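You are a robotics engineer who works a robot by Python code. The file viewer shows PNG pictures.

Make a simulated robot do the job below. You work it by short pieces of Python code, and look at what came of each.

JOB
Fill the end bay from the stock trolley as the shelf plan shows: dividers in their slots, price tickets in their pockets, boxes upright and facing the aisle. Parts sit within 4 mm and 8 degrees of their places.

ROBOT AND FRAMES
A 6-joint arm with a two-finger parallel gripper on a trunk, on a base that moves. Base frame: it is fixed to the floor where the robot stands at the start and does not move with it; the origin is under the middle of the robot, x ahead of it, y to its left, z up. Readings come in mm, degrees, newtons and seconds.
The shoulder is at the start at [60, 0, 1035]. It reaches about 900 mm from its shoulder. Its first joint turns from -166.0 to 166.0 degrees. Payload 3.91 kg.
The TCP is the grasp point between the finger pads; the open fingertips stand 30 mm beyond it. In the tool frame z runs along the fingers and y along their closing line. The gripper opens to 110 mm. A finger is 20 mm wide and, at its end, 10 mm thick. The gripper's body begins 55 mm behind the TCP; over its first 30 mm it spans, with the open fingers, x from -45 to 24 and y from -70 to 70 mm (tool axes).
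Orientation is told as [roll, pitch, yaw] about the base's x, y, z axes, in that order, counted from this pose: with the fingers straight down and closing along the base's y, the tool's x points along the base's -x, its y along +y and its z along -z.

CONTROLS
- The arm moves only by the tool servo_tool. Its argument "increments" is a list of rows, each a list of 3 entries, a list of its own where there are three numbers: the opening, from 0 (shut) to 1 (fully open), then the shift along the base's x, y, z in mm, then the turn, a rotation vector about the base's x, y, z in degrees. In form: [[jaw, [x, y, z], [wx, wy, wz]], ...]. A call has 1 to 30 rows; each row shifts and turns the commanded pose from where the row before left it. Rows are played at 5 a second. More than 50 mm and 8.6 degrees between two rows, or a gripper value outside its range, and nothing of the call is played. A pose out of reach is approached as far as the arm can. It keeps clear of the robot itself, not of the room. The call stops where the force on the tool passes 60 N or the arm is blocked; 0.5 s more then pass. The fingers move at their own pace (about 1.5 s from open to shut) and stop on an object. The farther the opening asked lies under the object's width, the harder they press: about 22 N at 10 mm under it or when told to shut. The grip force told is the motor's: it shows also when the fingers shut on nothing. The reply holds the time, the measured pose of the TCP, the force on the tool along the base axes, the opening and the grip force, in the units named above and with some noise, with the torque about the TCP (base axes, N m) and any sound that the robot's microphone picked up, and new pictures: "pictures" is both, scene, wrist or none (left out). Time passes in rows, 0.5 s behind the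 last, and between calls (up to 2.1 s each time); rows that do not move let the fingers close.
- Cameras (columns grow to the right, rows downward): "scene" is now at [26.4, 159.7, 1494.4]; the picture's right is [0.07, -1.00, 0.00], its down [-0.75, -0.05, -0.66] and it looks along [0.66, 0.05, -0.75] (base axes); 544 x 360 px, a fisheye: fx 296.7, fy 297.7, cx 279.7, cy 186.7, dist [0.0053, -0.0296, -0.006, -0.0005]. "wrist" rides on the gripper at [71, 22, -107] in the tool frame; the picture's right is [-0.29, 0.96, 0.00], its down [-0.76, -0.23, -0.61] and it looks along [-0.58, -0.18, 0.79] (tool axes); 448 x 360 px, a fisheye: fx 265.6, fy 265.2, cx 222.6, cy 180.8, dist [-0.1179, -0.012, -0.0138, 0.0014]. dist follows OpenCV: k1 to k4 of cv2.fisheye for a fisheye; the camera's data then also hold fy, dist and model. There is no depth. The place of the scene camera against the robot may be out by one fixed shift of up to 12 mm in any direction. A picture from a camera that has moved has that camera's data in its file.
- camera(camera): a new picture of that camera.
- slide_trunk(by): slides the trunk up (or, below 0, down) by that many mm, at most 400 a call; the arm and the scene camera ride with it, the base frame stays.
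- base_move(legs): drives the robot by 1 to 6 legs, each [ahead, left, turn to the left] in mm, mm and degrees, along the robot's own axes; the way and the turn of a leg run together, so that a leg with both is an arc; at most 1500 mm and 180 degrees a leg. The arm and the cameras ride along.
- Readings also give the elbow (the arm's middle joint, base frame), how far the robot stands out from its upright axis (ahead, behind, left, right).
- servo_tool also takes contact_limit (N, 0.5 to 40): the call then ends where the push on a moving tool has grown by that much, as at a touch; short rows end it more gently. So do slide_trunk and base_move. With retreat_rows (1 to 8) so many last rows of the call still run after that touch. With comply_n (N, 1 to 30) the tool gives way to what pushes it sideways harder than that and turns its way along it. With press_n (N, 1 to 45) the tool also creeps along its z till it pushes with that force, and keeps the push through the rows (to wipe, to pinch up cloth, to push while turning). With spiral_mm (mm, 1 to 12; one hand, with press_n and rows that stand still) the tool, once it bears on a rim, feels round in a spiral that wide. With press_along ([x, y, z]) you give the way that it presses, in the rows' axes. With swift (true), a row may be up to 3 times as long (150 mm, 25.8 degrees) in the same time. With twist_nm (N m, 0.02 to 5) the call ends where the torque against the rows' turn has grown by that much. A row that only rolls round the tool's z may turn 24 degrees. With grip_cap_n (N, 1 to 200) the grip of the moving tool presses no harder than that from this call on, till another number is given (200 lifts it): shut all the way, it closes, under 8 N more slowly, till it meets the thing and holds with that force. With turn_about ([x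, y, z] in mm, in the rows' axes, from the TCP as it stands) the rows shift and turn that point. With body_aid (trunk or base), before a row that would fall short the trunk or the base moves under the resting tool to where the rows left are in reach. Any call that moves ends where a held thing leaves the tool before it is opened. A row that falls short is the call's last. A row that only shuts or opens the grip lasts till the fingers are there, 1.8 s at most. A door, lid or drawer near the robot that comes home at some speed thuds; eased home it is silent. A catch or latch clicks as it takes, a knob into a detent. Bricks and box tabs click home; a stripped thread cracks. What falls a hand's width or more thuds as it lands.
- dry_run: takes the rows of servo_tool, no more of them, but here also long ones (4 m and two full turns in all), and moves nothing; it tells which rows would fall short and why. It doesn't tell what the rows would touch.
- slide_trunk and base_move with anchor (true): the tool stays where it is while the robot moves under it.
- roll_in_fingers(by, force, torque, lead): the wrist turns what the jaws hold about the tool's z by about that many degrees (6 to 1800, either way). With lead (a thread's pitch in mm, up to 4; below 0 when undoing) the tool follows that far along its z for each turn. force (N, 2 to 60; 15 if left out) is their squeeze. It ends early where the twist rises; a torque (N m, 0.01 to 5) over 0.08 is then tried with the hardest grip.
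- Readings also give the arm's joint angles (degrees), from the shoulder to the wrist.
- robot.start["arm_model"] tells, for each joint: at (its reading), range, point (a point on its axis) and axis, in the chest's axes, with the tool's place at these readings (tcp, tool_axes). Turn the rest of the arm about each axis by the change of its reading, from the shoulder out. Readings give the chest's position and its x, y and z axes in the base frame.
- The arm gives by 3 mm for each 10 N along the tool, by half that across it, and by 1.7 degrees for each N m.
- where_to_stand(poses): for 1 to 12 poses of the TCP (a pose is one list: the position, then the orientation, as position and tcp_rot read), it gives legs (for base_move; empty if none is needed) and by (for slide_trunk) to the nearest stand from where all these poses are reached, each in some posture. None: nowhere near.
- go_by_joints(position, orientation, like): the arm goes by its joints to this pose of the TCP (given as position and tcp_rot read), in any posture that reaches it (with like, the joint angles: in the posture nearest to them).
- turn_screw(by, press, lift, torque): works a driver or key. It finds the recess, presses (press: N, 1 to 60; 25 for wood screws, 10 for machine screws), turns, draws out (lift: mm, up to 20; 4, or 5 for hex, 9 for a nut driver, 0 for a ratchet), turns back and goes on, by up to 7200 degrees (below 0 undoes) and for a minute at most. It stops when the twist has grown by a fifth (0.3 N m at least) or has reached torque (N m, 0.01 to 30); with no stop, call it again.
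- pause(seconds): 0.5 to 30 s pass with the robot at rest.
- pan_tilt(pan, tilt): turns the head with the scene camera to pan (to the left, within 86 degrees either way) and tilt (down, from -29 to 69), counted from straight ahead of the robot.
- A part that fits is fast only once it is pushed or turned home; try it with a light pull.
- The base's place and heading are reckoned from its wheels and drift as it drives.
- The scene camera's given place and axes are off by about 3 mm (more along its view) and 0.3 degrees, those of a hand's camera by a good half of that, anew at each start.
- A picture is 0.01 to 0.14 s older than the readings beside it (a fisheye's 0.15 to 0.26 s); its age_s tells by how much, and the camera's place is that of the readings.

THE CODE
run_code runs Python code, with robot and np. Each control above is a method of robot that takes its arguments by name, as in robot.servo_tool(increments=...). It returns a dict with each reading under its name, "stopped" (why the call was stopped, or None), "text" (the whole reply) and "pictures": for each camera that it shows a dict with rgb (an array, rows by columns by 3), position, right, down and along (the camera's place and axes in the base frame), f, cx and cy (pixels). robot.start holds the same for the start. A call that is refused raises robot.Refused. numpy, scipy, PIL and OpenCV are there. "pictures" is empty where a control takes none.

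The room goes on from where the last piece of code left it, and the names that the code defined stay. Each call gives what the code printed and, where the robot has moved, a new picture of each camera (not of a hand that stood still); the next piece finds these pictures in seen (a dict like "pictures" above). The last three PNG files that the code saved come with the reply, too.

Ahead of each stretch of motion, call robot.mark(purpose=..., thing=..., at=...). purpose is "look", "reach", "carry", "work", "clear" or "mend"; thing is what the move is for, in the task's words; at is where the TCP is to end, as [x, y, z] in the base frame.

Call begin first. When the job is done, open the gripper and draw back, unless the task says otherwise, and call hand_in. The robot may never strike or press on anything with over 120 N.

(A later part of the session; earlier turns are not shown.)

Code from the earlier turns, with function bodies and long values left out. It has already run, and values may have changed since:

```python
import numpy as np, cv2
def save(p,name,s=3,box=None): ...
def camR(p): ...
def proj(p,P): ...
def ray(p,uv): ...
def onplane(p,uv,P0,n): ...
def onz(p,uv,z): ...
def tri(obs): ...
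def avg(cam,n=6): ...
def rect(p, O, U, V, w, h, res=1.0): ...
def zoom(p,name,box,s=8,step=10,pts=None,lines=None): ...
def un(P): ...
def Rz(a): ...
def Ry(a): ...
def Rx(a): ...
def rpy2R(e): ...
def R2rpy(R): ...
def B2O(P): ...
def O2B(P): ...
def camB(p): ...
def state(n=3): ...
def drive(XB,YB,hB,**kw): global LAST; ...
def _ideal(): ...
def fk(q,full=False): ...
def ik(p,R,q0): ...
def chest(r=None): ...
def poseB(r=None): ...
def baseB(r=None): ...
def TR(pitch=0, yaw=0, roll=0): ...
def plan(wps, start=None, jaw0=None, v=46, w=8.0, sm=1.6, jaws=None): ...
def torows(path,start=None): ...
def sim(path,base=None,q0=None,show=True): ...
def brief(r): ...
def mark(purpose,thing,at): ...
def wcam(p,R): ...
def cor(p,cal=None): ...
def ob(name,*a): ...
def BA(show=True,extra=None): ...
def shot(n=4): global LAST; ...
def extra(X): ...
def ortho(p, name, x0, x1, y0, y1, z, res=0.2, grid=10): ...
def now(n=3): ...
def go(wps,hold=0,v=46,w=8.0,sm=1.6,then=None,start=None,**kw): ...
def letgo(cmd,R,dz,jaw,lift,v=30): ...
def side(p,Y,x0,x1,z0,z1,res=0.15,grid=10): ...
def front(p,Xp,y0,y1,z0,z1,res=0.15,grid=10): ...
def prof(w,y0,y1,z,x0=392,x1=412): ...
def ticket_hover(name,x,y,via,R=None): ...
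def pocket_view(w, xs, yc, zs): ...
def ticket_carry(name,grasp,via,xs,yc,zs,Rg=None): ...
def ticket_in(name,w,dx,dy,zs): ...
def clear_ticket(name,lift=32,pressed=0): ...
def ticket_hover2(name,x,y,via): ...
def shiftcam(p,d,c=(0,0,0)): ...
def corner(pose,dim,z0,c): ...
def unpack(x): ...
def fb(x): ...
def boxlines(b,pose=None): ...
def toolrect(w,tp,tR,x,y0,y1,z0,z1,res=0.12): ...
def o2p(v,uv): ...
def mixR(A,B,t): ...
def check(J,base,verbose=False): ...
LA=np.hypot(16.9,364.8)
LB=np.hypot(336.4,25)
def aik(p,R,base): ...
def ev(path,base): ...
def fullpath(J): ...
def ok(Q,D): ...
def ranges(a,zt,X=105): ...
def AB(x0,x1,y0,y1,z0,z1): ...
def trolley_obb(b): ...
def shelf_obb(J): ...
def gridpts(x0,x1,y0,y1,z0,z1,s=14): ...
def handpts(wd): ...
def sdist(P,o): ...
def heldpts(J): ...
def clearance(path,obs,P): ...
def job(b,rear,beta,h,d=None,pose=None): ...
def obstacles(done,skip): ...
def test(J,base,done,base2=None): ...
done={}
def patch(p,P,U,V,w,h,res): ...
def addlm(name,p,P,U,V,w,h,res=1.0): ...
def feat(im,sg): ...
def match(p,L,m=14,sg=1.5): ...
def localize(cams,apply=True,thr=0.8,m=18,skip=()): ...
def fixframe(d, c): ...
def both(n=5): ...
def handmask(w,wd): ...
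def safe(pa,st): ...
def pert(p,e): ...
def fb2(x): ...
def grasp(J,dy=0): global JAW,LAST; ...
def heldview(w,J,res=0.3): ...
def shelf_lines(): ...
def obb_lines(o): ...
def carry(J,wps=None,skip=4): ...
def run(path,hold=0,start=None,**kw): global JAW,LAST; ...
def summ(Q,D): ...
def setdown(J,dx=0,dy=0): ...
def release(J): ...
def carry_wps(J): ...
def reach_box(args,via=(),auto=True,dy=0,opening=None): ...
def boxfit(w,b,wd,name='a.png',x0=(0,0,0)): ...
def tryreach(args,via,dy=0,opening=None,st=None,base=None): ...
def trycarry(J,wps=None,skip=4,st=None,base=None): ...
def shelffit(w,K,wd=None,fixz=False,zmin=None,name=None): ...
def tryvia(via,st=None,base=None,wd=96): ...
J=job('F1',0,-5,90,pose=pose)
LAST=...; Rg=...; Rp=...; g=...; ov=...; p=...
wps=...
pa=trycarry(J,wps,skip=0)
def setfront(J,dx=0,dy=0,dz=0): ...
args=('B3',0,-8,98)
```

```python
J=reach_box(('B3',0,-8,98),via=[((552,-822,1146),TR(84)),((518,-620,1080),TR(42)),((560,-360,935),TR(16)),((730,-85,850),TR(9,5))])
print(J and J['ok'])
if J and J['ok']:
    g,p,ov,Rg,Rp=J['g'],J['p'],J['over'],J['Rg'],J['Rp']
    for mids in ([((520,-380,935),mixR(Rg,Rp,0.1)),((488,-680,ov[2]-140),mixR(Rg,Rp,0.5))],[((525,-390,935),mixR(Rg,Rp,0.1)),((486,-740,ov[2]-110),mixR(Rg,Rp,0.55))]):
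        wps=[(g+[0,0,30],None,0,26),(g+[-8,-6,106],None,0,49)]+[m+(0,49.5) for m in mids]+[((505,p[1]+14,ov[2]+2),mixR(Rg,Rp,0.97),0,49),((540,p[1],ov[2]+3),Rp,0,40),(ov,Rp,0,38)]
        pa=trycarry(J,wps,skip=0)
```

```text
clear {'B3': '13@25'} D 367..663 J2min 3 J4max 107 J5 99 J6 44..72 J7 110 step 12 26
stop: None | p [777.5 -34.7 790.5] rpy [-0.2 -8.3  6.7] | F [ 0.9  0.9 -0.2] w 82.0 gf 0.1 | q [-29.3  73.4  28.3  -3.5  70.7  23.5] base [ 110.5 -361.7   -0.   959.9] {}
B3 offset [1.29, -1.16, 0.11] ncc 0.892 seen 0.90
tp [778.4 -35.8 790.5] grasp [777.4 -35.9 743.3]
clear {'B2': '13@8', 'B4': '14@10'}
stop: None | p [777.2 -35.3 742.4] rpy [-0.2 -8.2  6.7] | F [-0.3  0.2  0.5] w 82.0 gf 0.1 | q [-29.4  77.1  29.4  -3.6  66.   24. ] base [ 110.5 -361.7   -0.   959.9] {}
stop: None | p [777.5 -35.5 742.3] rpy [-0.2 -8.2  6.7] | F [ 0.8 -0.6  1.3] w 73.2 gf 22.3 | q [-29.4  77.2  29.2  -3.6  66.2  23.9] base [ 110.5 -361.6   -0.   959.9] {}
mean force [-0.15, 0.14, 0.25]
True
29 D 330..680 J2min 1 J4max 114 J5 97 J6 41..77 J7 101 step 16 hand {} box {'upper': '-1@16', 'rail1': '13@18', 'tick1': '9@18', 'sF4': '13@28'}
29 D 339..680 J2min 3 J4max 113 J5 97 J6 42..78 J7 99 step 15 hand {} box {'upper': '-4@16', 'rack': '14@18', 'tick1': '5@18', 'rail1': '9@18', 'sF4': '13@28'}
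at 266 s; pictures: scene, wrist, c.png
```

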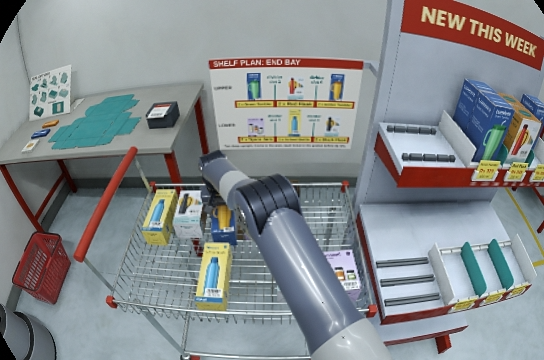

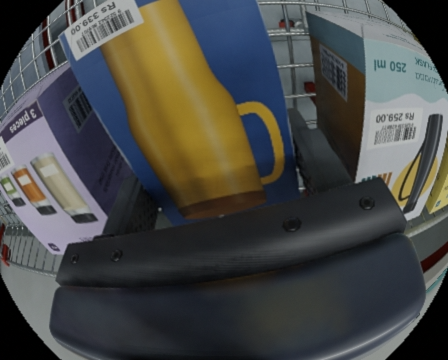

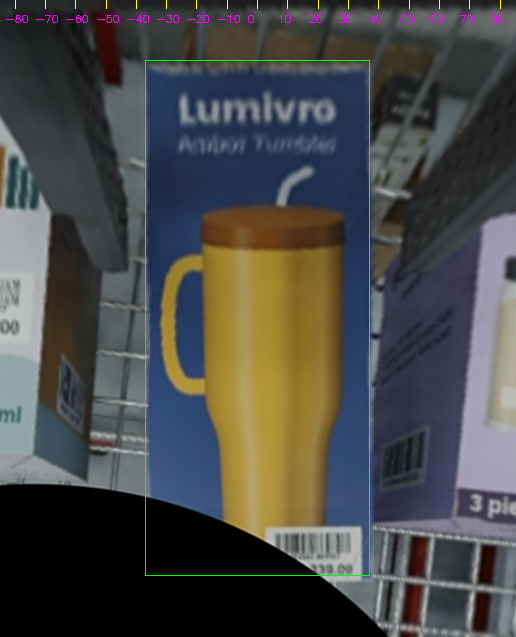

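```python
for mids in ([((498,-390,930),mixR(Rg,Rp,0.08)),((468,-700,ov[2]-140),mixR(Rg,Rp,0.48))],[((495,-400,925),mixR(Rg,Rp,0.1)),((470,-760,ov[2]-110),mixR(Rg,Rp,0.55))]):
    wps=[(g+[0,0,30],None,0,26),(g+[-8,-6,106],None,0,49)]+[m+(0,49.5) for m in mids]+[((500,p[1]+16,ov[2]+2),mixR(Rg,Rp,0.97),0,49),((540,p[1],ov[2]+3),Rp,0,40),(ov,Rp,0,38)]
    pa=trycarry(J,wps,skip=0)
```

```text
30 D 320..680 J2min 0 J4max 116 J5 97 J6 43..78 J7 100 step 16 hand {} box {'sF4': '13@29'}
30 D 314..680 J2min 1 J4max 117 J5 97 J6 41..78 J7 98 step 16 hand {} box {'sF4': '13@29'}
at 266 s; pictures: none, as the robot has not moved
```

```python
mids=[((498,-390,930),mixR(Rg,Rp,0.08)),((470,-700,ov[2]-140),mixR(Rg,Rp,0.48))]
wps=[(g+[0,0,30],None,0,26),(g+[-8,-6,106],None,0,49)]+[m+(0,49.5) for m in mids]+[((500,p[1]+16,ov[2]+2),mixR(Rg,Rp,0.97),0,49),((540,p[1],ov[2]+3),Rp,0,40),(ov,Rp,0,38)]
r=carry(J,wps)
```

```text
30 D 320..680 J2min 0 J4max 116 J5 97 J6 43..78 J7 100 step 16 hand {} box {'sF4': '13@25'}
stop: None | p [ 623.3 -959.6 1194.4] rpy [ 179.2  -82.2 -178.9] | F [ 0.4 -0.8 -2.7] w 73.2 gf 21.4 | q [ 67.2  62.8  19.7  95.5  66.7 -85.1] base [ 110.5 -361.7   -0.   960.1] {}
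tp [ 622.6 -959.2 1193.9] want [ 621.8 -959.2 1194.5]
at 274 s; pictures: scene, wrist, a.png, b.png
```

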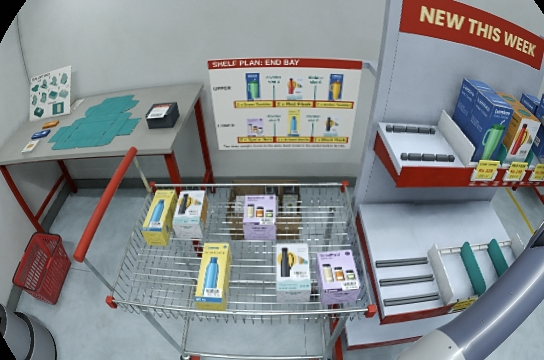

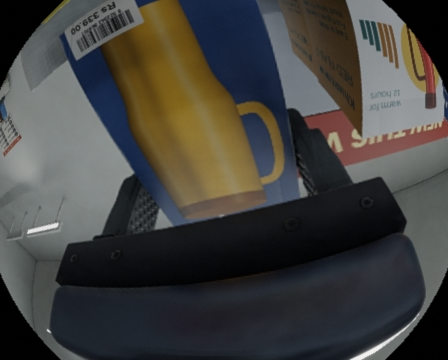

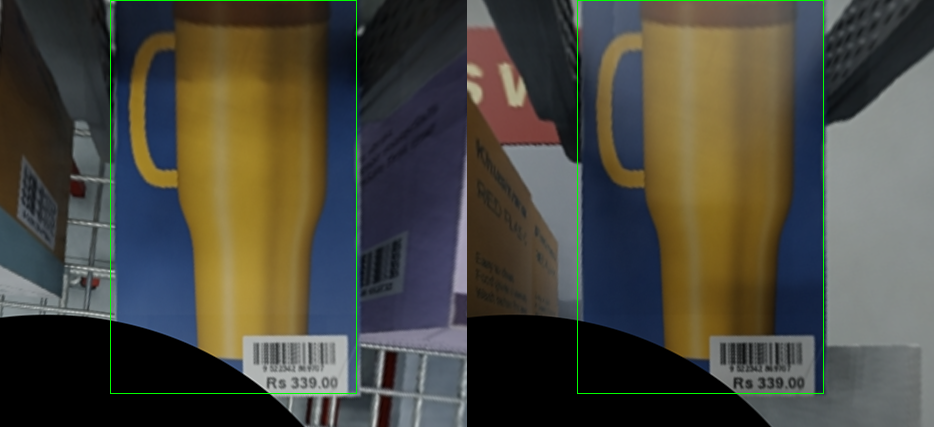

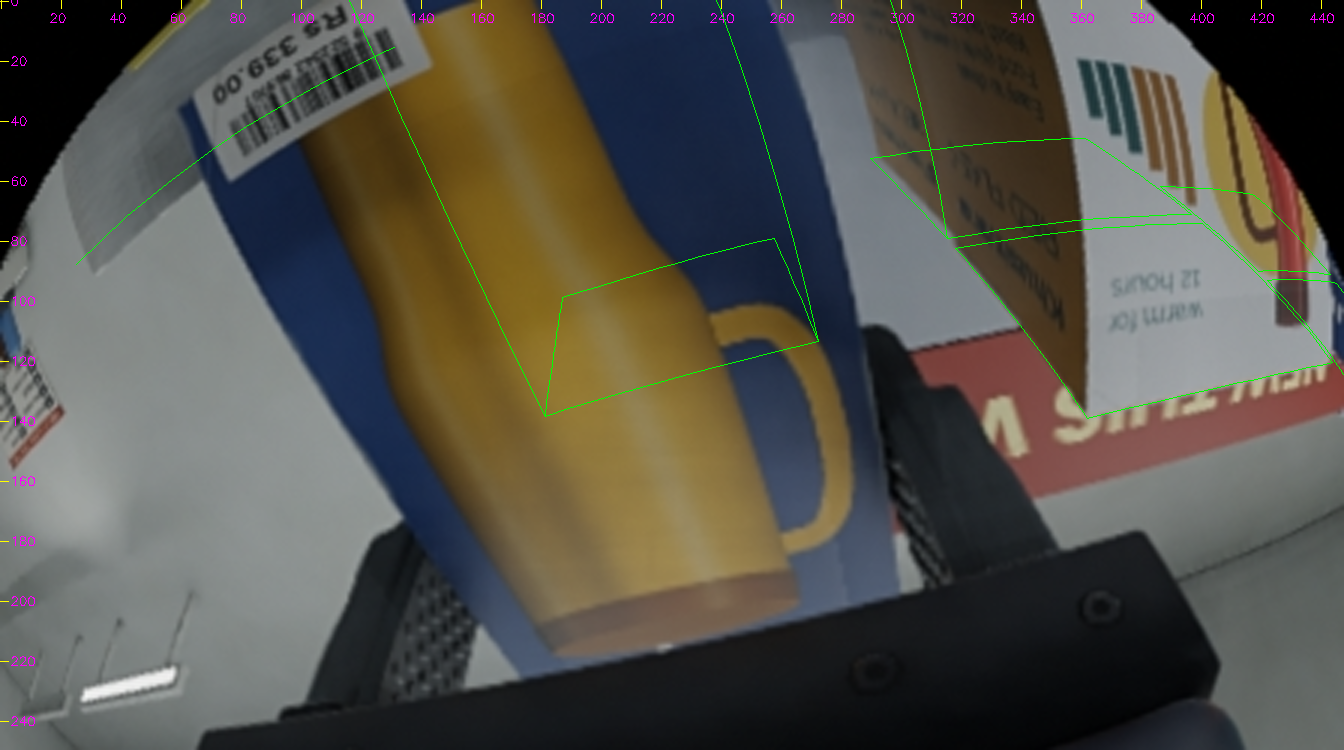

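```python
if setfront(J,dz=1): release(J); print(shelffit(J['wr'],J),shelffit(J['wr'],J,fixz=True))
```

```text
stop: stopped in row 13: the force on the tool changed by as much as was asked; the commanded pose now lies on the row's line, as far along as the tool got | p [ 629.1 -959.4 1149.7] rpy [-179.1  -81.6  179.3] | F [ 0.1 -0.8 -0.1] w 73.2 gf 21.8 | q [ 66.6  63.8  25.6  99.   67.1 -93.2] base [ 110.6 -361.7   -0.   960. ] {}
above nominal 3.2 [ 627.5 -961.4 1150.7] stopped
stop: None | p [ 576.7 -960.1 1150.4] rpy [-179.7  -81.6  179.8] | F [-0.3 -0.1  0.1] w 86.3 gf 0.0 | q [ 71.   59.3  34.2 100.1  72.  -96.6] base [ 110.5 -361.7   -0.   960.1] {}
([-0.2, -1.7, 5.7], np.float64(0.857)) ([-6.1, -1.1, 3.3], np.float64(0.835))
at 278 s; pictures: scene, wrist, a.png
```

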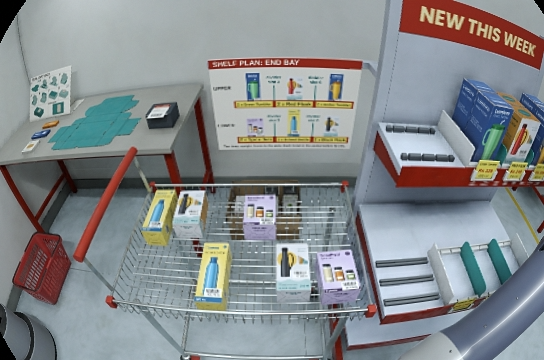

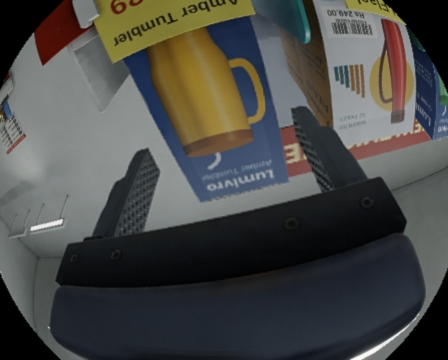

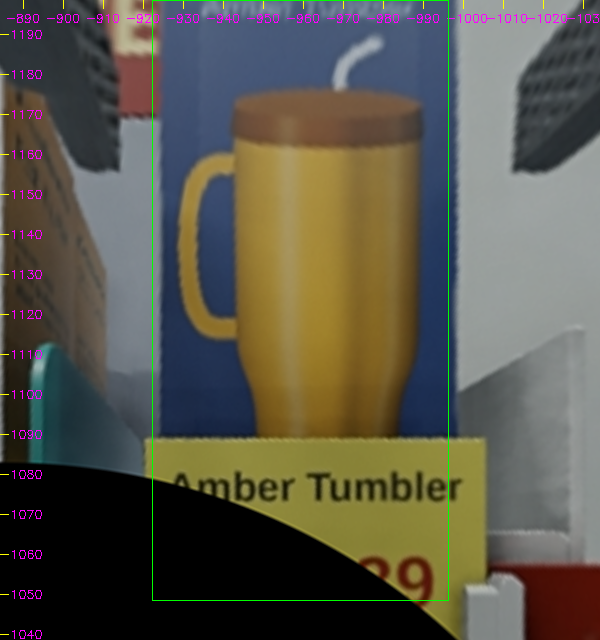

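```python
def armpts(p,R,base):
    S=np.array([base[0],base[1],base[3]])+Rz(base[2])@[59.8,0,0]; W=np.asarray(p)-205*R[:,2]; v=W-S; dd=np.linalg.norm(v); r=np.hypot(v[0],v[1]); th=np.arctan2(r,v[2])
    a1=np.arccos(np.clip((LA**2+dd**2-LB**2)/(2*LA*dd),-1,1)); u=np.array([v[0]/r,v[1]/r,0]); E=S+LA*(np.sin(th-a1)*u+np.cos(th-a1)*np.array([0,0,1.]))
    return S,E,W
def armclear(pa,base,obs):
    best={}
    for i,(p,R,_) in enumerate(pa):
        S,E,W=armpts(p,R,base); P=np.array([E+(W-E)*t for t in np.linspace(0,1,9)]+[S+(E-S)*t for t in (.5,.75)]); rad=np.array([75,65,60,55,55,55,55,55,60,65,70])
        for k,o in obs.items():
            d=(sdist(P,o)-rad).min()
            if d<best.get(k,(1e9,))[0]: best[k]=(d,i)
    return {k:'%.0f@%d'%v for k,v in best.items() if v[0]<40}
st=now(); b0=baseB(); print(armpts(st[0],st[1],b0)[1],O2B(LAST['elbow']))
bl=np.array([b0[0],b0[1],0,830.])
for args in [('F5',1,20,100),('F3',1,20,110),('F6',1,22,96)]:
    K=job(*args); pa=trycarry(K,None,skip=4,st=(K['g'],K['Rg']),base=bl); print('  arm',armclear(pa,bl,obstacles(done,K['b'])),K['g'],K['p'],K['over'])
    pa=[(K['p'],K['Rp'],0)]; print('  at place',clearance(pa*2,obstacles(done,K['b']),handpts(K['W']+12)),armclear(pa,bl,obstacles(done,K['b'])),ev(pa,bl)[0])
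```

```text
[ 266.4 -645.3 1169.2] [ 263.8 -645.9 1170.2]
28 D 339..634 J2min -8 J4max 113 J5 74 J6 51..93 J7 109 step 17 hand {'F6': '14@0'} box {}
  arm {} [ 588.3 -252.1  743.3] [ 504.8 -959.2  838.3] [ 504.8 -959.2  914.3]
  at place {} {} [[  76.7   60.5   46.4   73.9   72.3 -102.1]]
30 D 344..594 J2min -8 J4max 112 J5 76 J6 52..97 J7 109 step 17 hand {} box {}
  arm {} [560.  -36.2 743.3] [ 504.8 -839.3  848.3] [ 504.8 -839.3  924.3]
  at place {} {} [[  73.5   42.9   78.    80.1   66.3 -116. ]]
22 D 345..520 J2min -6 J4max 112 J5 80 J6 52..94 J7 113 step 16 hand {'tr_r': '12@0', 'F5': '15@0'} box {'tr_r': '16@2'}
  arm {'upper': '28@8', 'rack': '35@8'} [ 577.6 -370.5  743.8] [ 505.3 -719.6  834.3] [ 505.3 -719.6  910.3]
  at place {'div00': '15@0', 'div01': '15@0'} {} [[  68.    30.4  101.9   87.    59.5 -127.1]]
at 278 s; pictures: none, as the robot has not moved
```

```python
for tz in (830,870,910,960):
  bl=np.array([b0[0],b0[1],0,tz]); print('tz',tz)
  for args in [('F5',1,20,100),('F3',1,20,110),('F6',1,22,96)]:
    K=job(*args); pa=plan(carry_wps(K)+[(K['p'],K['Rp']),(K['p']+[-52,0,19],K['Rp'])],start=(K['g'],K['Rg'])); print('  ',args[0],summ(*ev(pa,bl)),armclear(pa,bl,obstacles(done,K['b'])))
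```

```text
tz 830
   F5 D 339..628 J2min -8 J4max 113 J5 74 J6 51..93 J7 109 step 17 {}
   F3 D 345..595 J2min -8 J4max 112 J5 79 J6 52..97 J7 116 step 17 {}
   F6 D 345..520 J2min -6 J4max 112 J5 85 J6 52..94 J7 126 step 16 {'upper': '28@8', 'rack': '35@8'}
tz 870
   F5 D 316..620 J2min -5 J4max 117 J5 78 J6 45..87 J7 117 step 19 {}
   F3 D 320..583 J2min -5 J4max 116 J5 81 J6 46..91 J7 121 step 19 {}
   F6 D 322..506 J2min -3 J4max 116 J5 89 J6 47..88 J7 133 step 18 {'upper': '28@8', 'rack': '35@8'}
tz 910
   F5 D 295..616 J2min -2 J4max 121 J5 84 J6 39..81 J7 125 step 22 {}
   F3 D 298..574 J2min -2 J4max 120 J5 83 J6 40..86 J7 127 step 22 {}
   F6 D 302..496 J2min 0 J4max 120 J5 92 J6 40..82 J7 141 step 20 {'upper': '28@8', 'rack': '35@8'}
tz 960
   F5 D 273..615 J2min 4 J4max 125 J5 91 J6 30..75 J7 138 step 27 {}
   F3 D 275..566 J2min 3 J4max 124 J5 89 J6 31..80 J7 136 step 26 {}
   F6 D 282..487 J2min 6 J4max 123 J5 96 J6 33..75 J7 149 step 25 {'upper': '28@8', 'rack': '35@8'}
at 278 s; pictures: none, as the robot has not moved
```

```python
dn=dict(done)
for a in [('F5',1,20,100),('F3',1,20,110),('F6',1,22,96)]: dn[a[0]]=job(*a)
for tz in (830,860,890):
  print('tz',tz)
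  for args,y0,y1 in [(('B2',0,0,90),-120,-370),(('B1',0,0,100),-50,-260),(('B4',0,0,86),-260,-260)]:
    K=job(*args); q,dd=aik(K['g'],K['Rg'],[110,y0,0,tz]); print('  ',args[0],'pick',np.round(q),round(dd))
    bl=np.array([110,y1,0,tz]); pa=plan(carry_wps(K)[2:]+[(K['p'],K['Rp']),(K['p']+[-52,0,0],K['Rp'])],start=(K['g']+[-150,y1-y0,130],K['Rg'])); Q,D=ev(pa,bl); print('     ',summ(Q,D),armclear(pa,bl,obstacles(dn,K['b'])),np.round(Q[-1]))
print({k:(v['at'],v['range']) for k,v in zip(range(9),robot.start['arm_model']['joints'])} if 'joints' in robot.start['arm_model'] else robot.start['arm_model'])
```

```text
tz 830
   B2 pick [-18.  67.  26.   0.  87.  15.] 669
      D 259..595 J2min -25 J4max 127 J5 92 J6 53..90 J7 133 step 22 {} [  90.   63.   56.   90.   90. -119.]
   B1 pick [-21.  65.  31.   0.  84.  21.] 658
      D 337..586 J2min -13 J4max 113 J5 92 J6 56..90 J7 126 step 17 {} [  90.   61.   59.   90.   90. -120.]
   B4 pick [-10.  61.  38.   0.  81.   9.] 641
      D 335..531 J2min -11 J4max 113 J5 94 J6 56..90 J7 137 step 16 {} [  90.   49.   88.   90.   90. -137.]
tz 860
   B2 pick [-18.  69.  28.   0.  83.  15.] 664
      D 238..592 J2min -24 J4max 131 J5 92 J6 47..90 J7 140 step 24 {} [  90.   66.   56.   90.   90. -122.]
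   B1 pick [-21.  66.  33.   0.  80.  21.] 653
      D 315..583 J2min -12 J4max 117 J5 92 J6 50..90 J7 131 step 18 {} [  90.   64.   59.   90.   90. -123.]
   B4 pick [-10.  63.  40.   0.  77.   9.] 636
      D 316..517 J2min -10 J4max 117 J5 94 J6 51..90 J7 141 step 17 {} [  90.   53.   88.   90.   90. -141.]
tz 890
   B2 pick [-18.  71.  30.   0.  80.  15.] 661
      D 219..594 J2min -22 J4max 134 J5 92 J6 41..90 J7 147 step 27 {} [  90.   70.   55.   90.   90. -125.]
   B1 pick [-21.  68.  35.   0.  77.  21.] 650
      D 294..583 J2min -9 J4max 121 J5 92 J6 44..90 J7 137 step 19 {} [  90.   67.   58.   90.   90. -126.]
   B4 pick [-10.  65.  42.   0.  74.   9.] 633
      D 297..505 J2min -7 J4max 120 J5 95 J6 45..90 J7 144 step 18 {} [  90.   57.   87.   90.   90. -144.]
{'at': [-7.53, 2.05, 0.0, 78.61, 0.0, 99.34, 7.53], 'range': [[-164.0, 164.0], [-84.0, 118.0], [0.0, 0.0], [2.0, 152.0], [-164.0, 164.0], [-115.0, 115.0], [-172.0, 172.0]], 'point': [[59.8, -0.4, -165.5], [59.8, -0.5, 0.2], [63.7, -0.1, 109.3], [43.0, -2.9, 365.0], [153.0, 11.6, 352.9], [376.5, 41.1, 390.0], [376.5, 41.2, 320.0]], 'axis': [[0.0002, 0.0005, -1.0], [-0.1311, 0.9914, 0.0005], [0.0, 0.0, 0.0], [-0.1311, 0.9914, 0.0005], [0.9782, 0.1293, 0.1624], [-0.1311, 0.9914, 0.0005], [0.0001, 0.0005, -1.0]], 'slides': [False, False, False, False, False, False, False], 'tcp': [376.5, 41.2, 185.0], 'tool_axes': [[-1.0, 0.0, -0.0001], [0.0, 1.0, 0.0005], [0.0001, 0.0005, -1.0]]}
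at 278 s; pictures: none, as the robot has not moved
```

```python
args=('F5',1,20,100); Jt=job(*args); op=Jt['open']; hov=Jt['g']+[0,0,48+80]
via=[((548,-945,1150),TR(90),op),((510,-720,1110),TR(50),op),((525,-420,960),TR(8),op),(hov+[-12,-24,12],Jt['Rg'],op),(hov,Jt['Rg'],op,30)]
st=now(); pa=tryvia(via,st); c=clearance(pa,obstacles(done,None),handpts(96)); print(armclear(pa,baseB(),obstacles(done,None)))
Q,D=ev(pa,baseB())
if Q[:,1].min()>-5 and min([float(v.split('@')[0]) for v in c.values()]+[99])>=12 and safe(pa,st):
    mark('reach',Jt['name'],Jt['g']); r=run(pa,start=st)
    if not r['stopped']:
        LAST=robot.slide_trunk(by=-80); brief(LAST)
        s,w=both(4); pose,q=boxfit(w,'F5',LAST['grip_width'],'c.png'); print(w['tp'],pose)
```

```text
20 D 389..648 J2min 5 J4max 103 J5 97 J6 55..81 J7 95 step 11 {}
{}
stop: None | p [ 589.4 -250.2  869. ] rpy [ 0.3 20.3  0.7] | F [-0.1 -0.8  0.4] w 96.0 gf 0.0 | q [-12.8  42.2  76.3   4.5  81.2  10.7] base [ 110.5 -361.6   -0.   959.8] {}
stop: None | p [ 589.2 -252.1  791.1] rpy [ 0.2 20.3  0.7] | F [ 0.4 -0.4 -0.2] w 96.0 gf 0.1 | q [-12.8  42.1  76.4   4.5  81.2  10.6] base [ 110.5 -361.7   -0.   881.2] {}
F5 offset [-0.56, -0.21, 0.51] ncc 0.941 seen 0.87
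[ 589.2 -252.1  791.4] [ 561.7 -252.6    1.1]
at 285 s; pictures: scene, wrist, c.png
```

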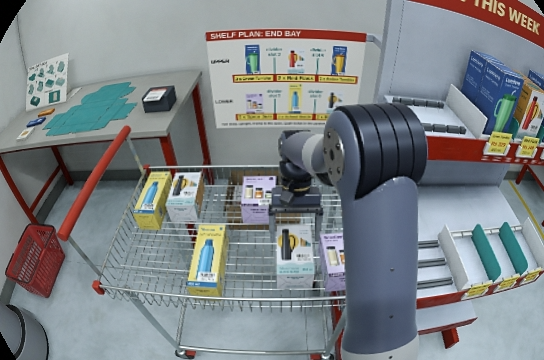

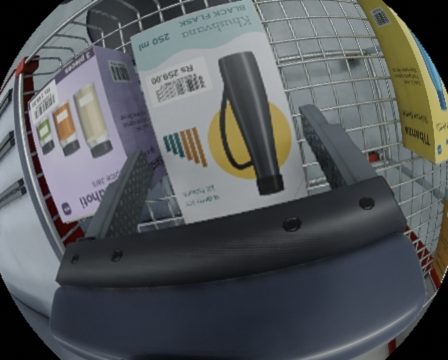

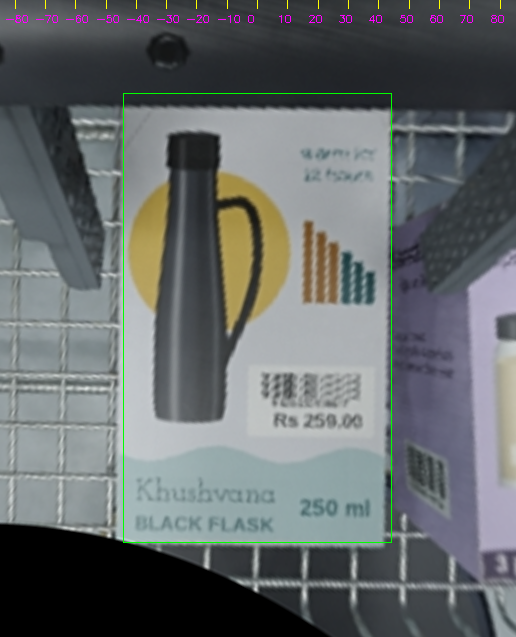

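```python
pose=pose+[0,0.6,-0.2]; J=job(*args,pose=pose); J['w']=w
if grasp(J):
    g,p,ov,Rg,Rp=J['g'],J['p'],J['over'],J['Rg'],J['Rp']; print(J['wg']['tp'],g)
    pa=trycarry(J,None,skip=3); print(armclear(pa,baseB(),obstacles(done,J['b'])))
    wps=[(g+[1,0,30],None,0,25),(g+[-2,-3,106],None),((500,-440,915),mixR(Rg,Rp,0.25)),((480,-680,ov[2]+14),mixR(Rg,Rp,0.85)),((490,p[1]+25,ov[2]+5),Rp),(ov,Rp,0,25)]
    pa=trycarry(J,wps,skip=3); print(armclear(pa,baseB(),obstacles(done,J['b'])))
```

```text
clear {'F6': '6@9'}
stop: None | p [ 587.9 -249.8  740.3] rpy [ 0.2 19.9  1.2] | F [ 0.7 -0.1 -0.2] w 96.0 gf 0.1 | q [-13.1  46.4  78.9   4.4  74.1  10. ] base [ 110.5 -361.7   -0.   881.2] {}
stop: None | p [ 587.7 -249.7  742. ] rpy [ 0.2 20.   1.2] | F [-1.  -0.5  0.1] w 88.3 gf 21.7 | q [-13.1  46.5  78.6   4.3  74.4  10. ] base [ 110.5 -361.7   -0.   881.2] {}
mean force [-0.16, 0.04, 0.0]
[ 589.1 -251.4  740.6] [ 587.7 -251.5  743.3]
24 D 310..623 J2min -4 J4max 118 J5 80 J6 43..86 J7 119 step 20 hand {} box {}
{}
23 D 366..623 J2min 3 J4max 108 J5 74 J6 48..86 J7 110 step 17 hand {} box {'div00': '8@10'}
{}
at 289 s; pictures: scene, wrist
```

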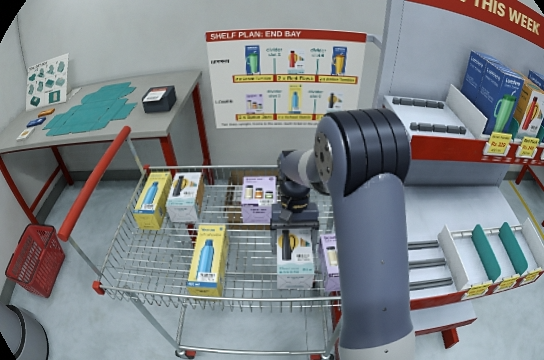

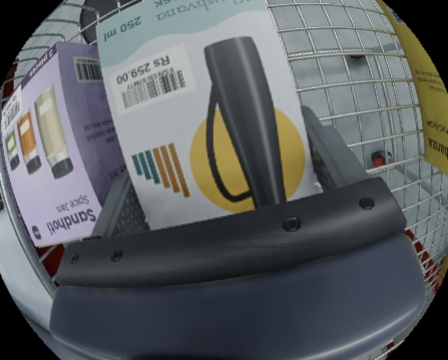

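```python
wps=[(g+[1,0,30],None,0,25),(g+[-2,-3,106],None),((495,-440,920),mixR(Rg,Rp,0.28)),((478,-660,ov[2]+26),mixR(Rg,Rp,0.88)),((490,p[1]+25,ov[2]+6),Rp),(ov,Rp,0,25)]
pa=trycarry(J,wps,skip=3); c=clearance(pa[3:],obstacles(done,J['b']),heldpts(J))
if min([float(v.split('@')[0]) for v in c.values()]+[99])>=12: r=carry(J,wps)
```

```text
24 D 354..623 J2min 0 J4max 110 J5 74 J6 48..86 J7 111 step 16 hand {} box {}
24 D 354..623 J2min 0 J4max 110 J5 74 J6 48..86 J7 111 step 16 hand {} box {}
stop: None | p [ 502.6 -959.   914.2] rpy [ -0.1 -70.    0.2] | F [ 0.2 -0.5 -1.8] w 88.3 gf 21.9 | q [ 76.6  58.   46.5  73.2  72.8 -99.7] base [ 110.5 -361.6   -0.   880.6] {}
tp [ 501.6 -958.3  914.7] want [ 504.8 -959.2  914.3]
at 294 s; pictures: scene, wrist, a.png, b.png
```

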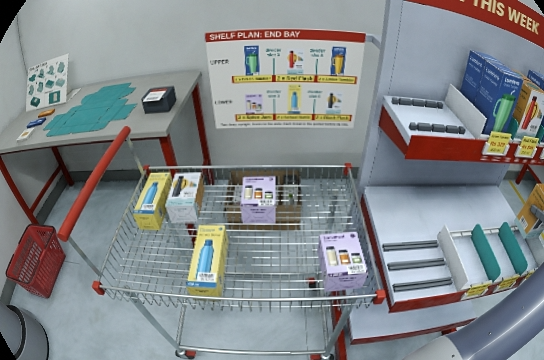

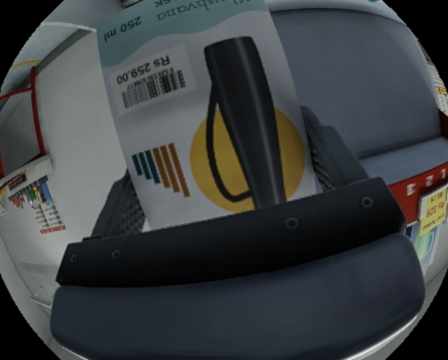

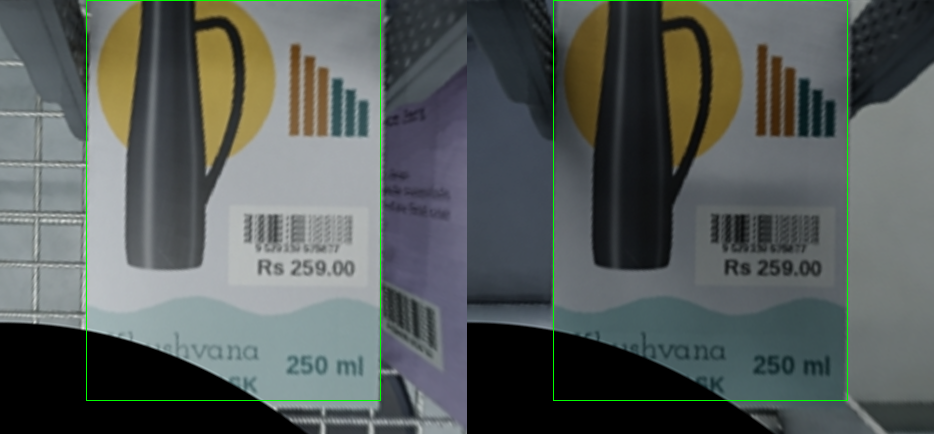

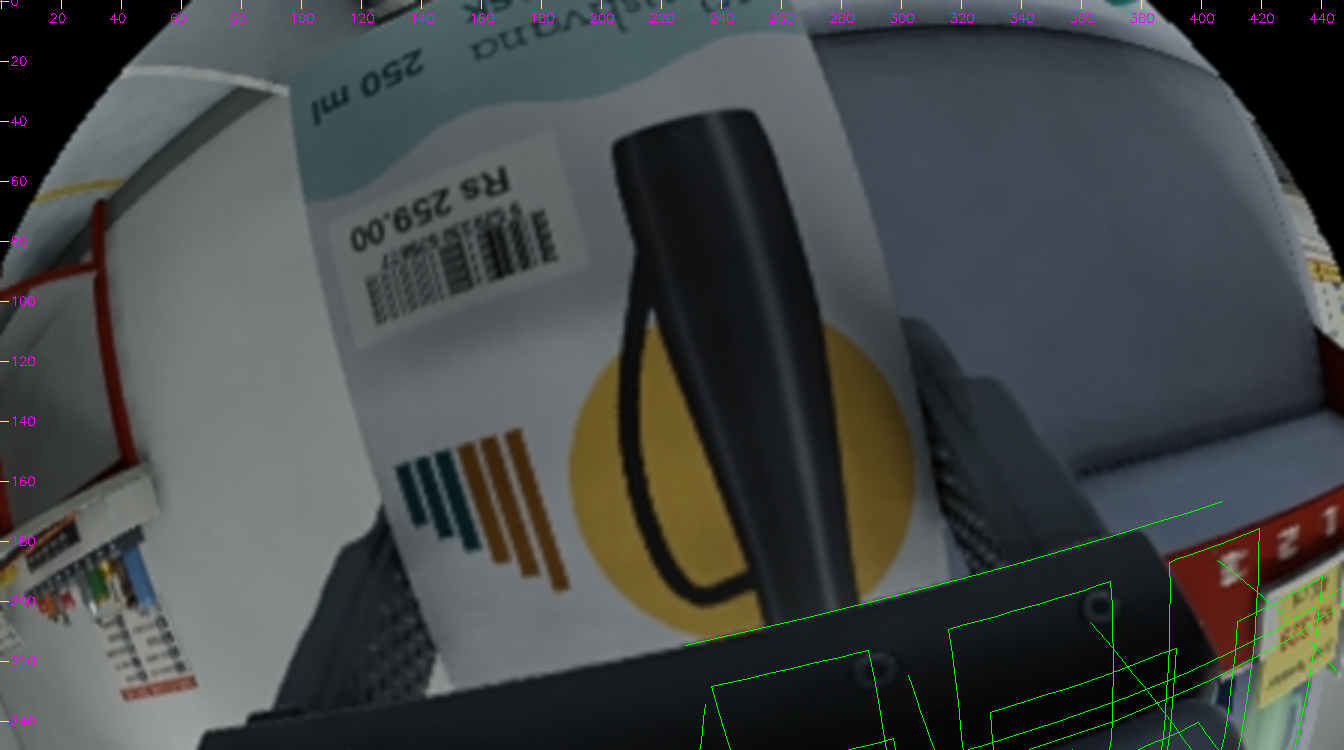

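```python
def setrear(J,dx=0,dy=0,dz=0):
    st=now(); p=J['p']+[dx,dy,dz]
    pa=plan([(p+[0,0,62],J['Rp'],0,5),(p+[0,0,6],None,0,5),(p+[0,0,-4],None,0,3)],start=st,sm=0.8)
    r=run(pa,start=st,contact_limit=5); w=cor(shot(3)); J['wp']=w
    print('above nominal %.1f'%(w['tp'][2]-p[2]),w['tp'],'stopped' if r['stopped'] else 'ran out')
    J['press']=0 if r['stopped'] else max(0,w['tp'][2]-(p[2]-4))
    return abs(w['tp'][2]-p[2])<4.5
if setrear(J,dx=1.5,dy=0.7,dz=2): release(J); print(shelffit(J['wr'],J),shelffit(J['wr'],J,fixz=True))
```

```text
stop: stopped in row 18: the force on the tool changed by as much as was asked; the commanded pose now lies on the row's line, as far along as the tool got | p [ 506.9 -959.5  840.4] rpy [ -0.6 -70.2   0.8] | F [ 0.2 -0.4 -0.8] w 88.3 gf 21.5 | q [  76.1   63.8   48.9   76.1   70.2 -108.1] base [ 110.5 -361.7   -0.   880.6] {}
above nominal -0.7 [ 507.6 -958.4  839.6] stopped
stop: None | p [ 455.1 -958.3  859.8] rpy [ -0.5 -70.2   0.9] | F [-0.3  0.7 -0.4] w 100.2 gf 0.1 | q [  81.    60.9   51.1   74.3   75.1 -108.8] base [ 110.5 -361.6   -0.   880.6] {}
([-0.1, -0.2, 2.3], np.float64(0.945)) ([1.1, -0.1, 0.0], np.float64(0.92))
at 300 s; pictures: scene, wrist, a.png
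```

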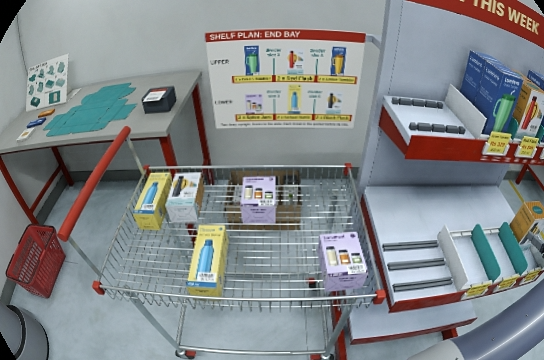

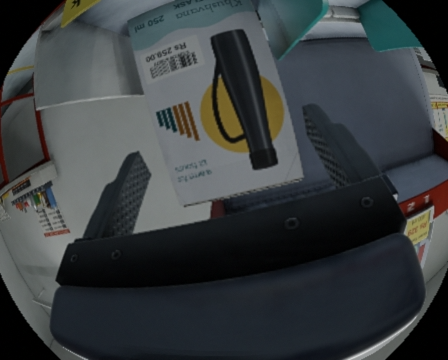

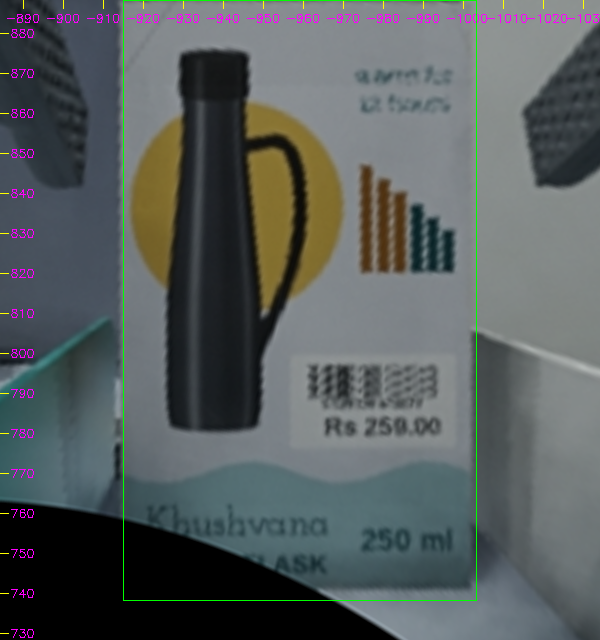

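```python
def minc(c): return min([float(v.split('@')[0]) for v in c.values()]+[99])
args=('F3',1,20,110); via=[((445,-940,885),TR(62)),((470,-680,890),TR(25)),((520,-330,860),TR(-10))]
pa=tryreach(args,via); ac=armclear(pa,baseB(),obstacles(done,None)); print(ac); Q,D=ev(pa,baseB())
if Q[:,1].min()>-5 and minc(clearance(pa[:-2],obstacles(done,'F3'),handpts(90)))>=12 and minc(ac)>15:
    J=reach_box(args,via=via); print(J and J['ok'])
    if J and J['ok']:
        g,p,ov,Rg,Rp=J['g'],J['p'],J['over'],J['Rg'],J['Rp']; print(J['wg']['tp'],g)
        wps=[(g+[1,0,30],None,0,25),(g+[-2,-5,106],None),((495,-420,925),mixR(Rg,Rp,0.25)),((478,-650,ov[2]+26),mixR(Rg,Rp,0.88)),((488,p[1]+20,ov[2]+6),Rp),(ov,Rp,0,25)]
        pa=trycarry(J,wps,skip=3); print(armclear(pa,baseB(),obstacles(done,J['b'])))
```

```text
25 D 385..604 J2min 11 J4max 104 J5 72 J6 54..87 J7 107 step 11 {'sF5': '15@0', 'F3': '12@24'} g [560.  -36.2 743.3]
{}
clear {'sF5': '15@0', 'F3': '12@24'} D 385..604 J2min 11 J4max 104 J5 72 J6 54..87 J7 107 step 11 25
stop: None | p [560.8 -35.  792.4] rpy [-0.1 19.7 -0.1] | F [ 0.5  0.5 -0.4] w 79.7 gf 0.0 | q [-35.4  50.5  60.7  11.3  85.   33. ] base [ 110.5 -361.7   -0.   881. ] {}
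F3 offset [-1.07, -0.23, -0.1] ncc 0.899 seen 0.72
tp [560.9 -35.8 790.8] grasp [558.9 -36.5 743.3]
clear {}
stop: None | p [558.8 -37.2 744. ] rpy [-0.2 20.3 -0.2] | F [ 0.2 -0.3 -0.6] w 79.7 gf 0.0 | q [-35.3  54.3  62.7  11.7  79.9  31.7] base [ 110.5 -361.7   -0.   881. ] {}
stop: None | p [558.5 -36.8 744.2] rpy [-0.2 20.3 -0.3] | F [0.6 1.9 2.6] w 70.1 gf 21.7 | q [-35.3  54.4  62.6  11.7  80.   31.8] base [ 110.5 -361.6   -0.   881. ] {}
mean force [0.0, 0.73, 1.45]
True
[559.3 -37.  744.2] [558.9 -36.5 743.3]
25 D 353..576 J2min -1 J4max 110 J5 79 J6 49..90 J7 114 step 17 hand {} box {}
{}
at 310 s; pictures: scene, wrist, c.png
```

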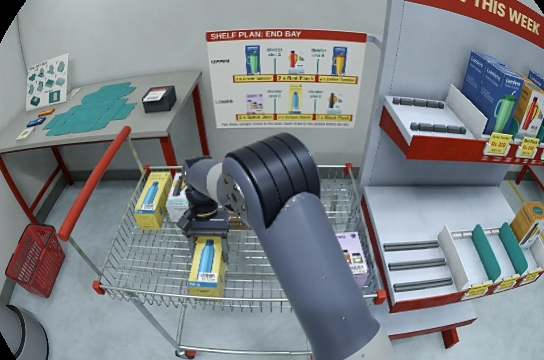

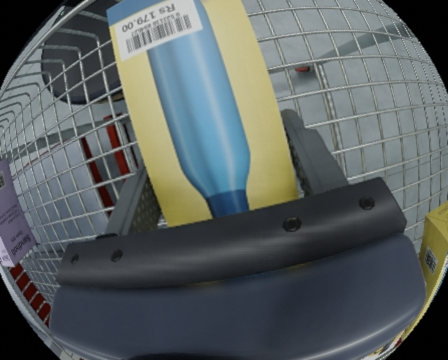

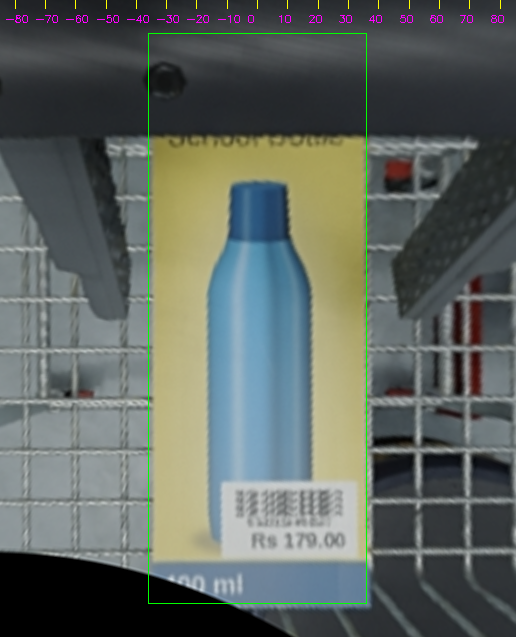

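```python
r=carry(J,wps)
```

```text
25 D 353..576 J2min -1 J4max 110 J5 79 J6 49..90 J7 114 step 17 hand {} box {}
stop: None | p [ 503.2 -840.3  923. ] rpy [  0.4 -70.2   0.1] | F [ 0.1  0.  -1.5] w 70.1 gf 21.1 | q [  73.5   40.7   76.9   78.9   67.3 -112.5] base [ 110.5 -361.7   -0.   880.1] {}
tp [ 503.4 -841.   923.9] want [ 504.8 -839.3  924.3]
at 316 s; pictures: scene, wrist, a.png, b.png
```

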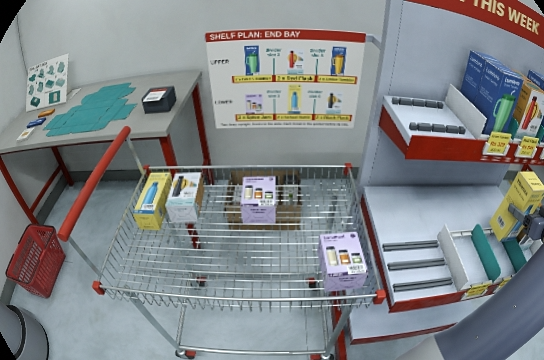

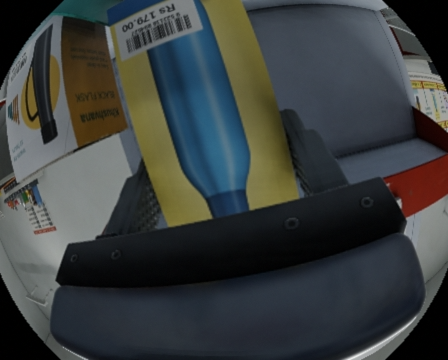

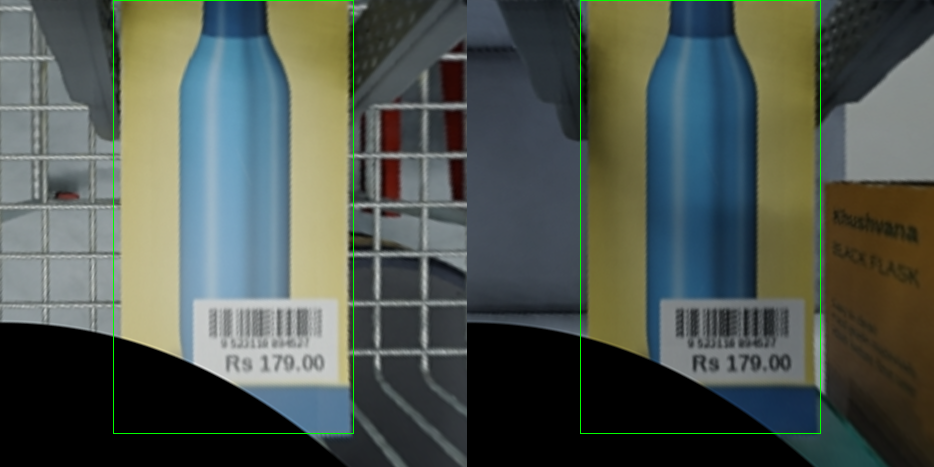

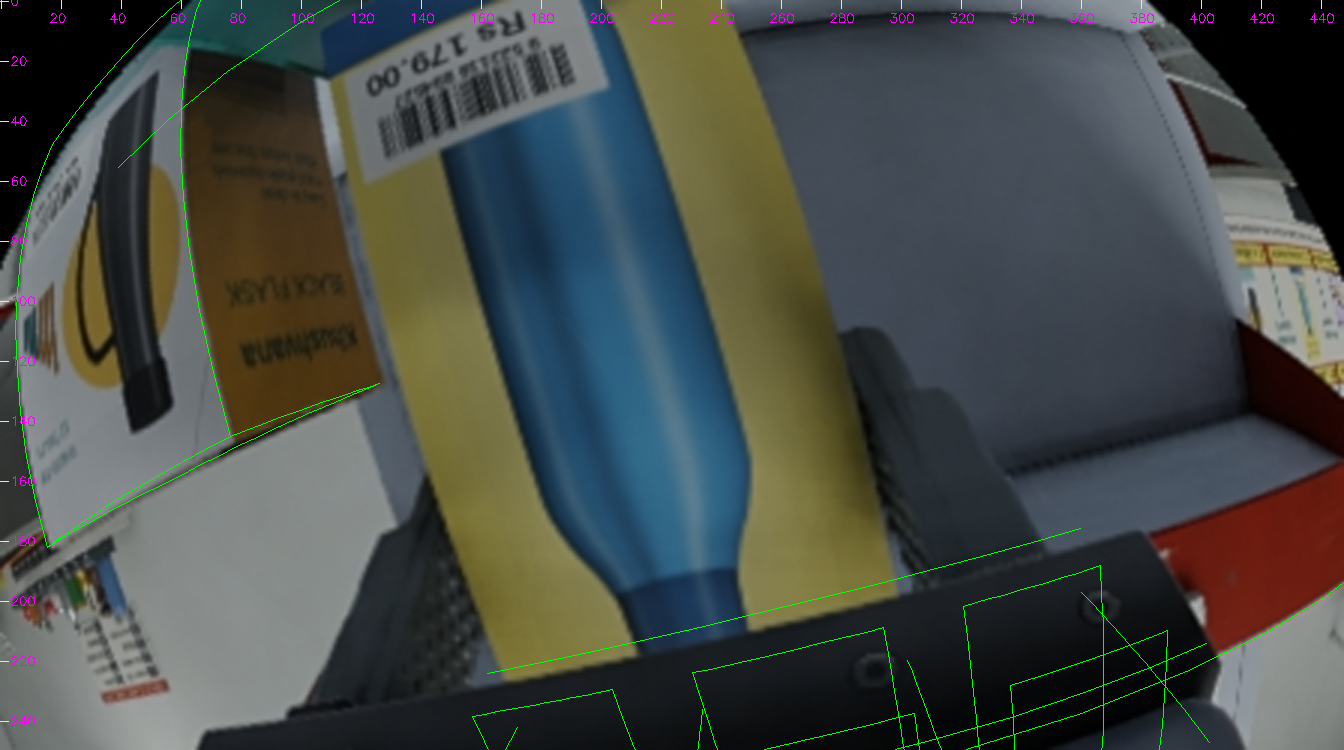

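```python
if setrear(J,dx=-1.5,dy=0.7,dz=1): release(J); print(shelffit(J['wr'],J),shelffit(J['wr'],J,fixz=True))
```

```text
stop: stopped in row 18: the force on the tool changed by as much as was asked; the commanded pose now lies on the row's line, as far along as the tool got | p [ 503.4 -836.5  851.1] rpy [  0.4 -70.3  -0. ] | F [ 0.1 -0.8 -1.1] w 70.1 gf 21.5 | q [  73.4   47.4   80.1   83.1   65.7 -123. ] base [ 110.5 -361.7   -0.   880. ] {}
above nominal 1.9 [ 503.2 -838.   851.2] stopped
stop: None | p [ 451.  -836.6  868.7] rpy [  0.5 -70.3  -0. ] | F [-1.   0.5 -0.3] w 84.4 gf 0.1 | q [  79.2   43.9   82.7   79.5   70.4 -122.9] base [ 110.5 -361.7   -0.   880.1] {}
([1.4, 1.6, 2.4], np.float64(0.911)) ([4.4, 1.2, -2.7], np.float64(0.887))
at 322 s; pictures: scene, wrist, a.png
```

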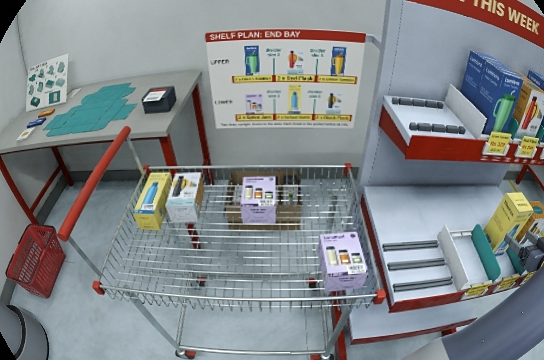

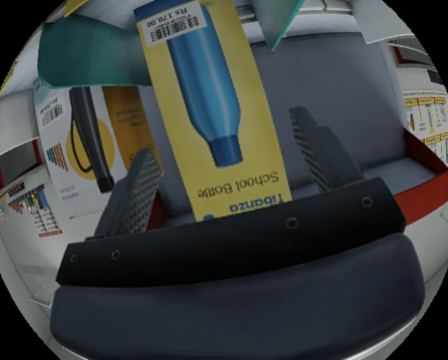

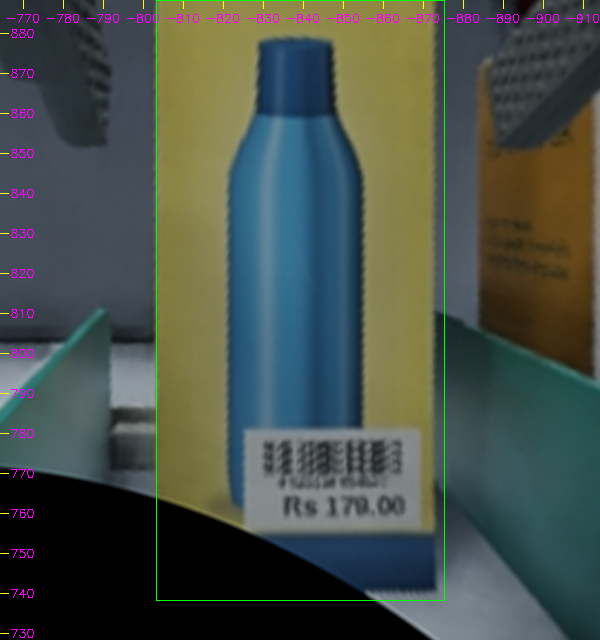

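```python
args=('F6',1,22,96); via=[((440,-820,892),TR(62)),((470,-600,885),TR(22)),((540,-410,850),TR(-14,3))]
pa=tryreach(args,via,opening=105); ac=armclear(pa,baseB(),obstacles(done,None)); print(ac); Q,D=ev(pa,baseB())
if Q[:,1].min()>-5 and minc(clearance(pa[:-2],obstacles(done,'F6'),handpts(105)))>=10 and minc(ac)>15:
    J=reach_box(args,via=via,opening=105); print(J and J['ok'])
    if J and J['ok']:
        g,p,ov,Rg,Rp=J['g'],J['p'],J['over'],J['Rg'],J['Rp']; print(J['wg']['tp'],g)
        for wps in ([(g+[1,0,30],None,0,25),(g+[-6,0,112],None),((500,-480,915),mixR(Rg,Rp,0.4)),((480,-620,ov[2]+22),mixR(Rg,Rp,0.92)),((490,p[1]+14,ov[2]+6),Rp),(ov,Rp,0,25)],):
            pa=trycarry(J,wps,skip=3); print(armclear(pa,baseB(),obstacles(done,J['b'])))
```

```text
16 D 381..496 J2min 10 J4max 105 J5 77 J6 50..83 J7 121 step 16 {'upper': '11@10', 'tr_r': '12@15', 'F6': '12@15'} g [ 577.6 -370.5  743.8]
{'upper': '-3@10', 'rack': '9@10'}
at 322 s; pictures: none, as the robot has not moved
```

```python
for via in ([((440,-820,892),TR(62)),((455,-600,880),TR(24)),((495,-392,848),TR(-6,2))],[((440,-820,892),TR(62)),((450,-600,880),TR(22)),((480,-400,845),TR(-8,2))]):
    pa=tryreach(args,via,opening=105); print(armclear(pa,baseB(),obstacles(done,None)))
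```

```text
17 D 355..496 J2min 7 J4max 110 J5 77 J6 50..83 J7 121 step 15 {'tr_r': '12@16', 'F6': '12@16'} g [ 577.6 -370.5  743.8]
{}
17 D 355..496 J2min 7 J4max 110 J5 77 J6 51..83 J7 121 step 15 {'tr_r': '12@16', 'F6': '12@16'} g [ 577.6 -370.5  743.8]
{'upper': '39@12'}
at 322 s; pictures: none, as the robot has not moved
```

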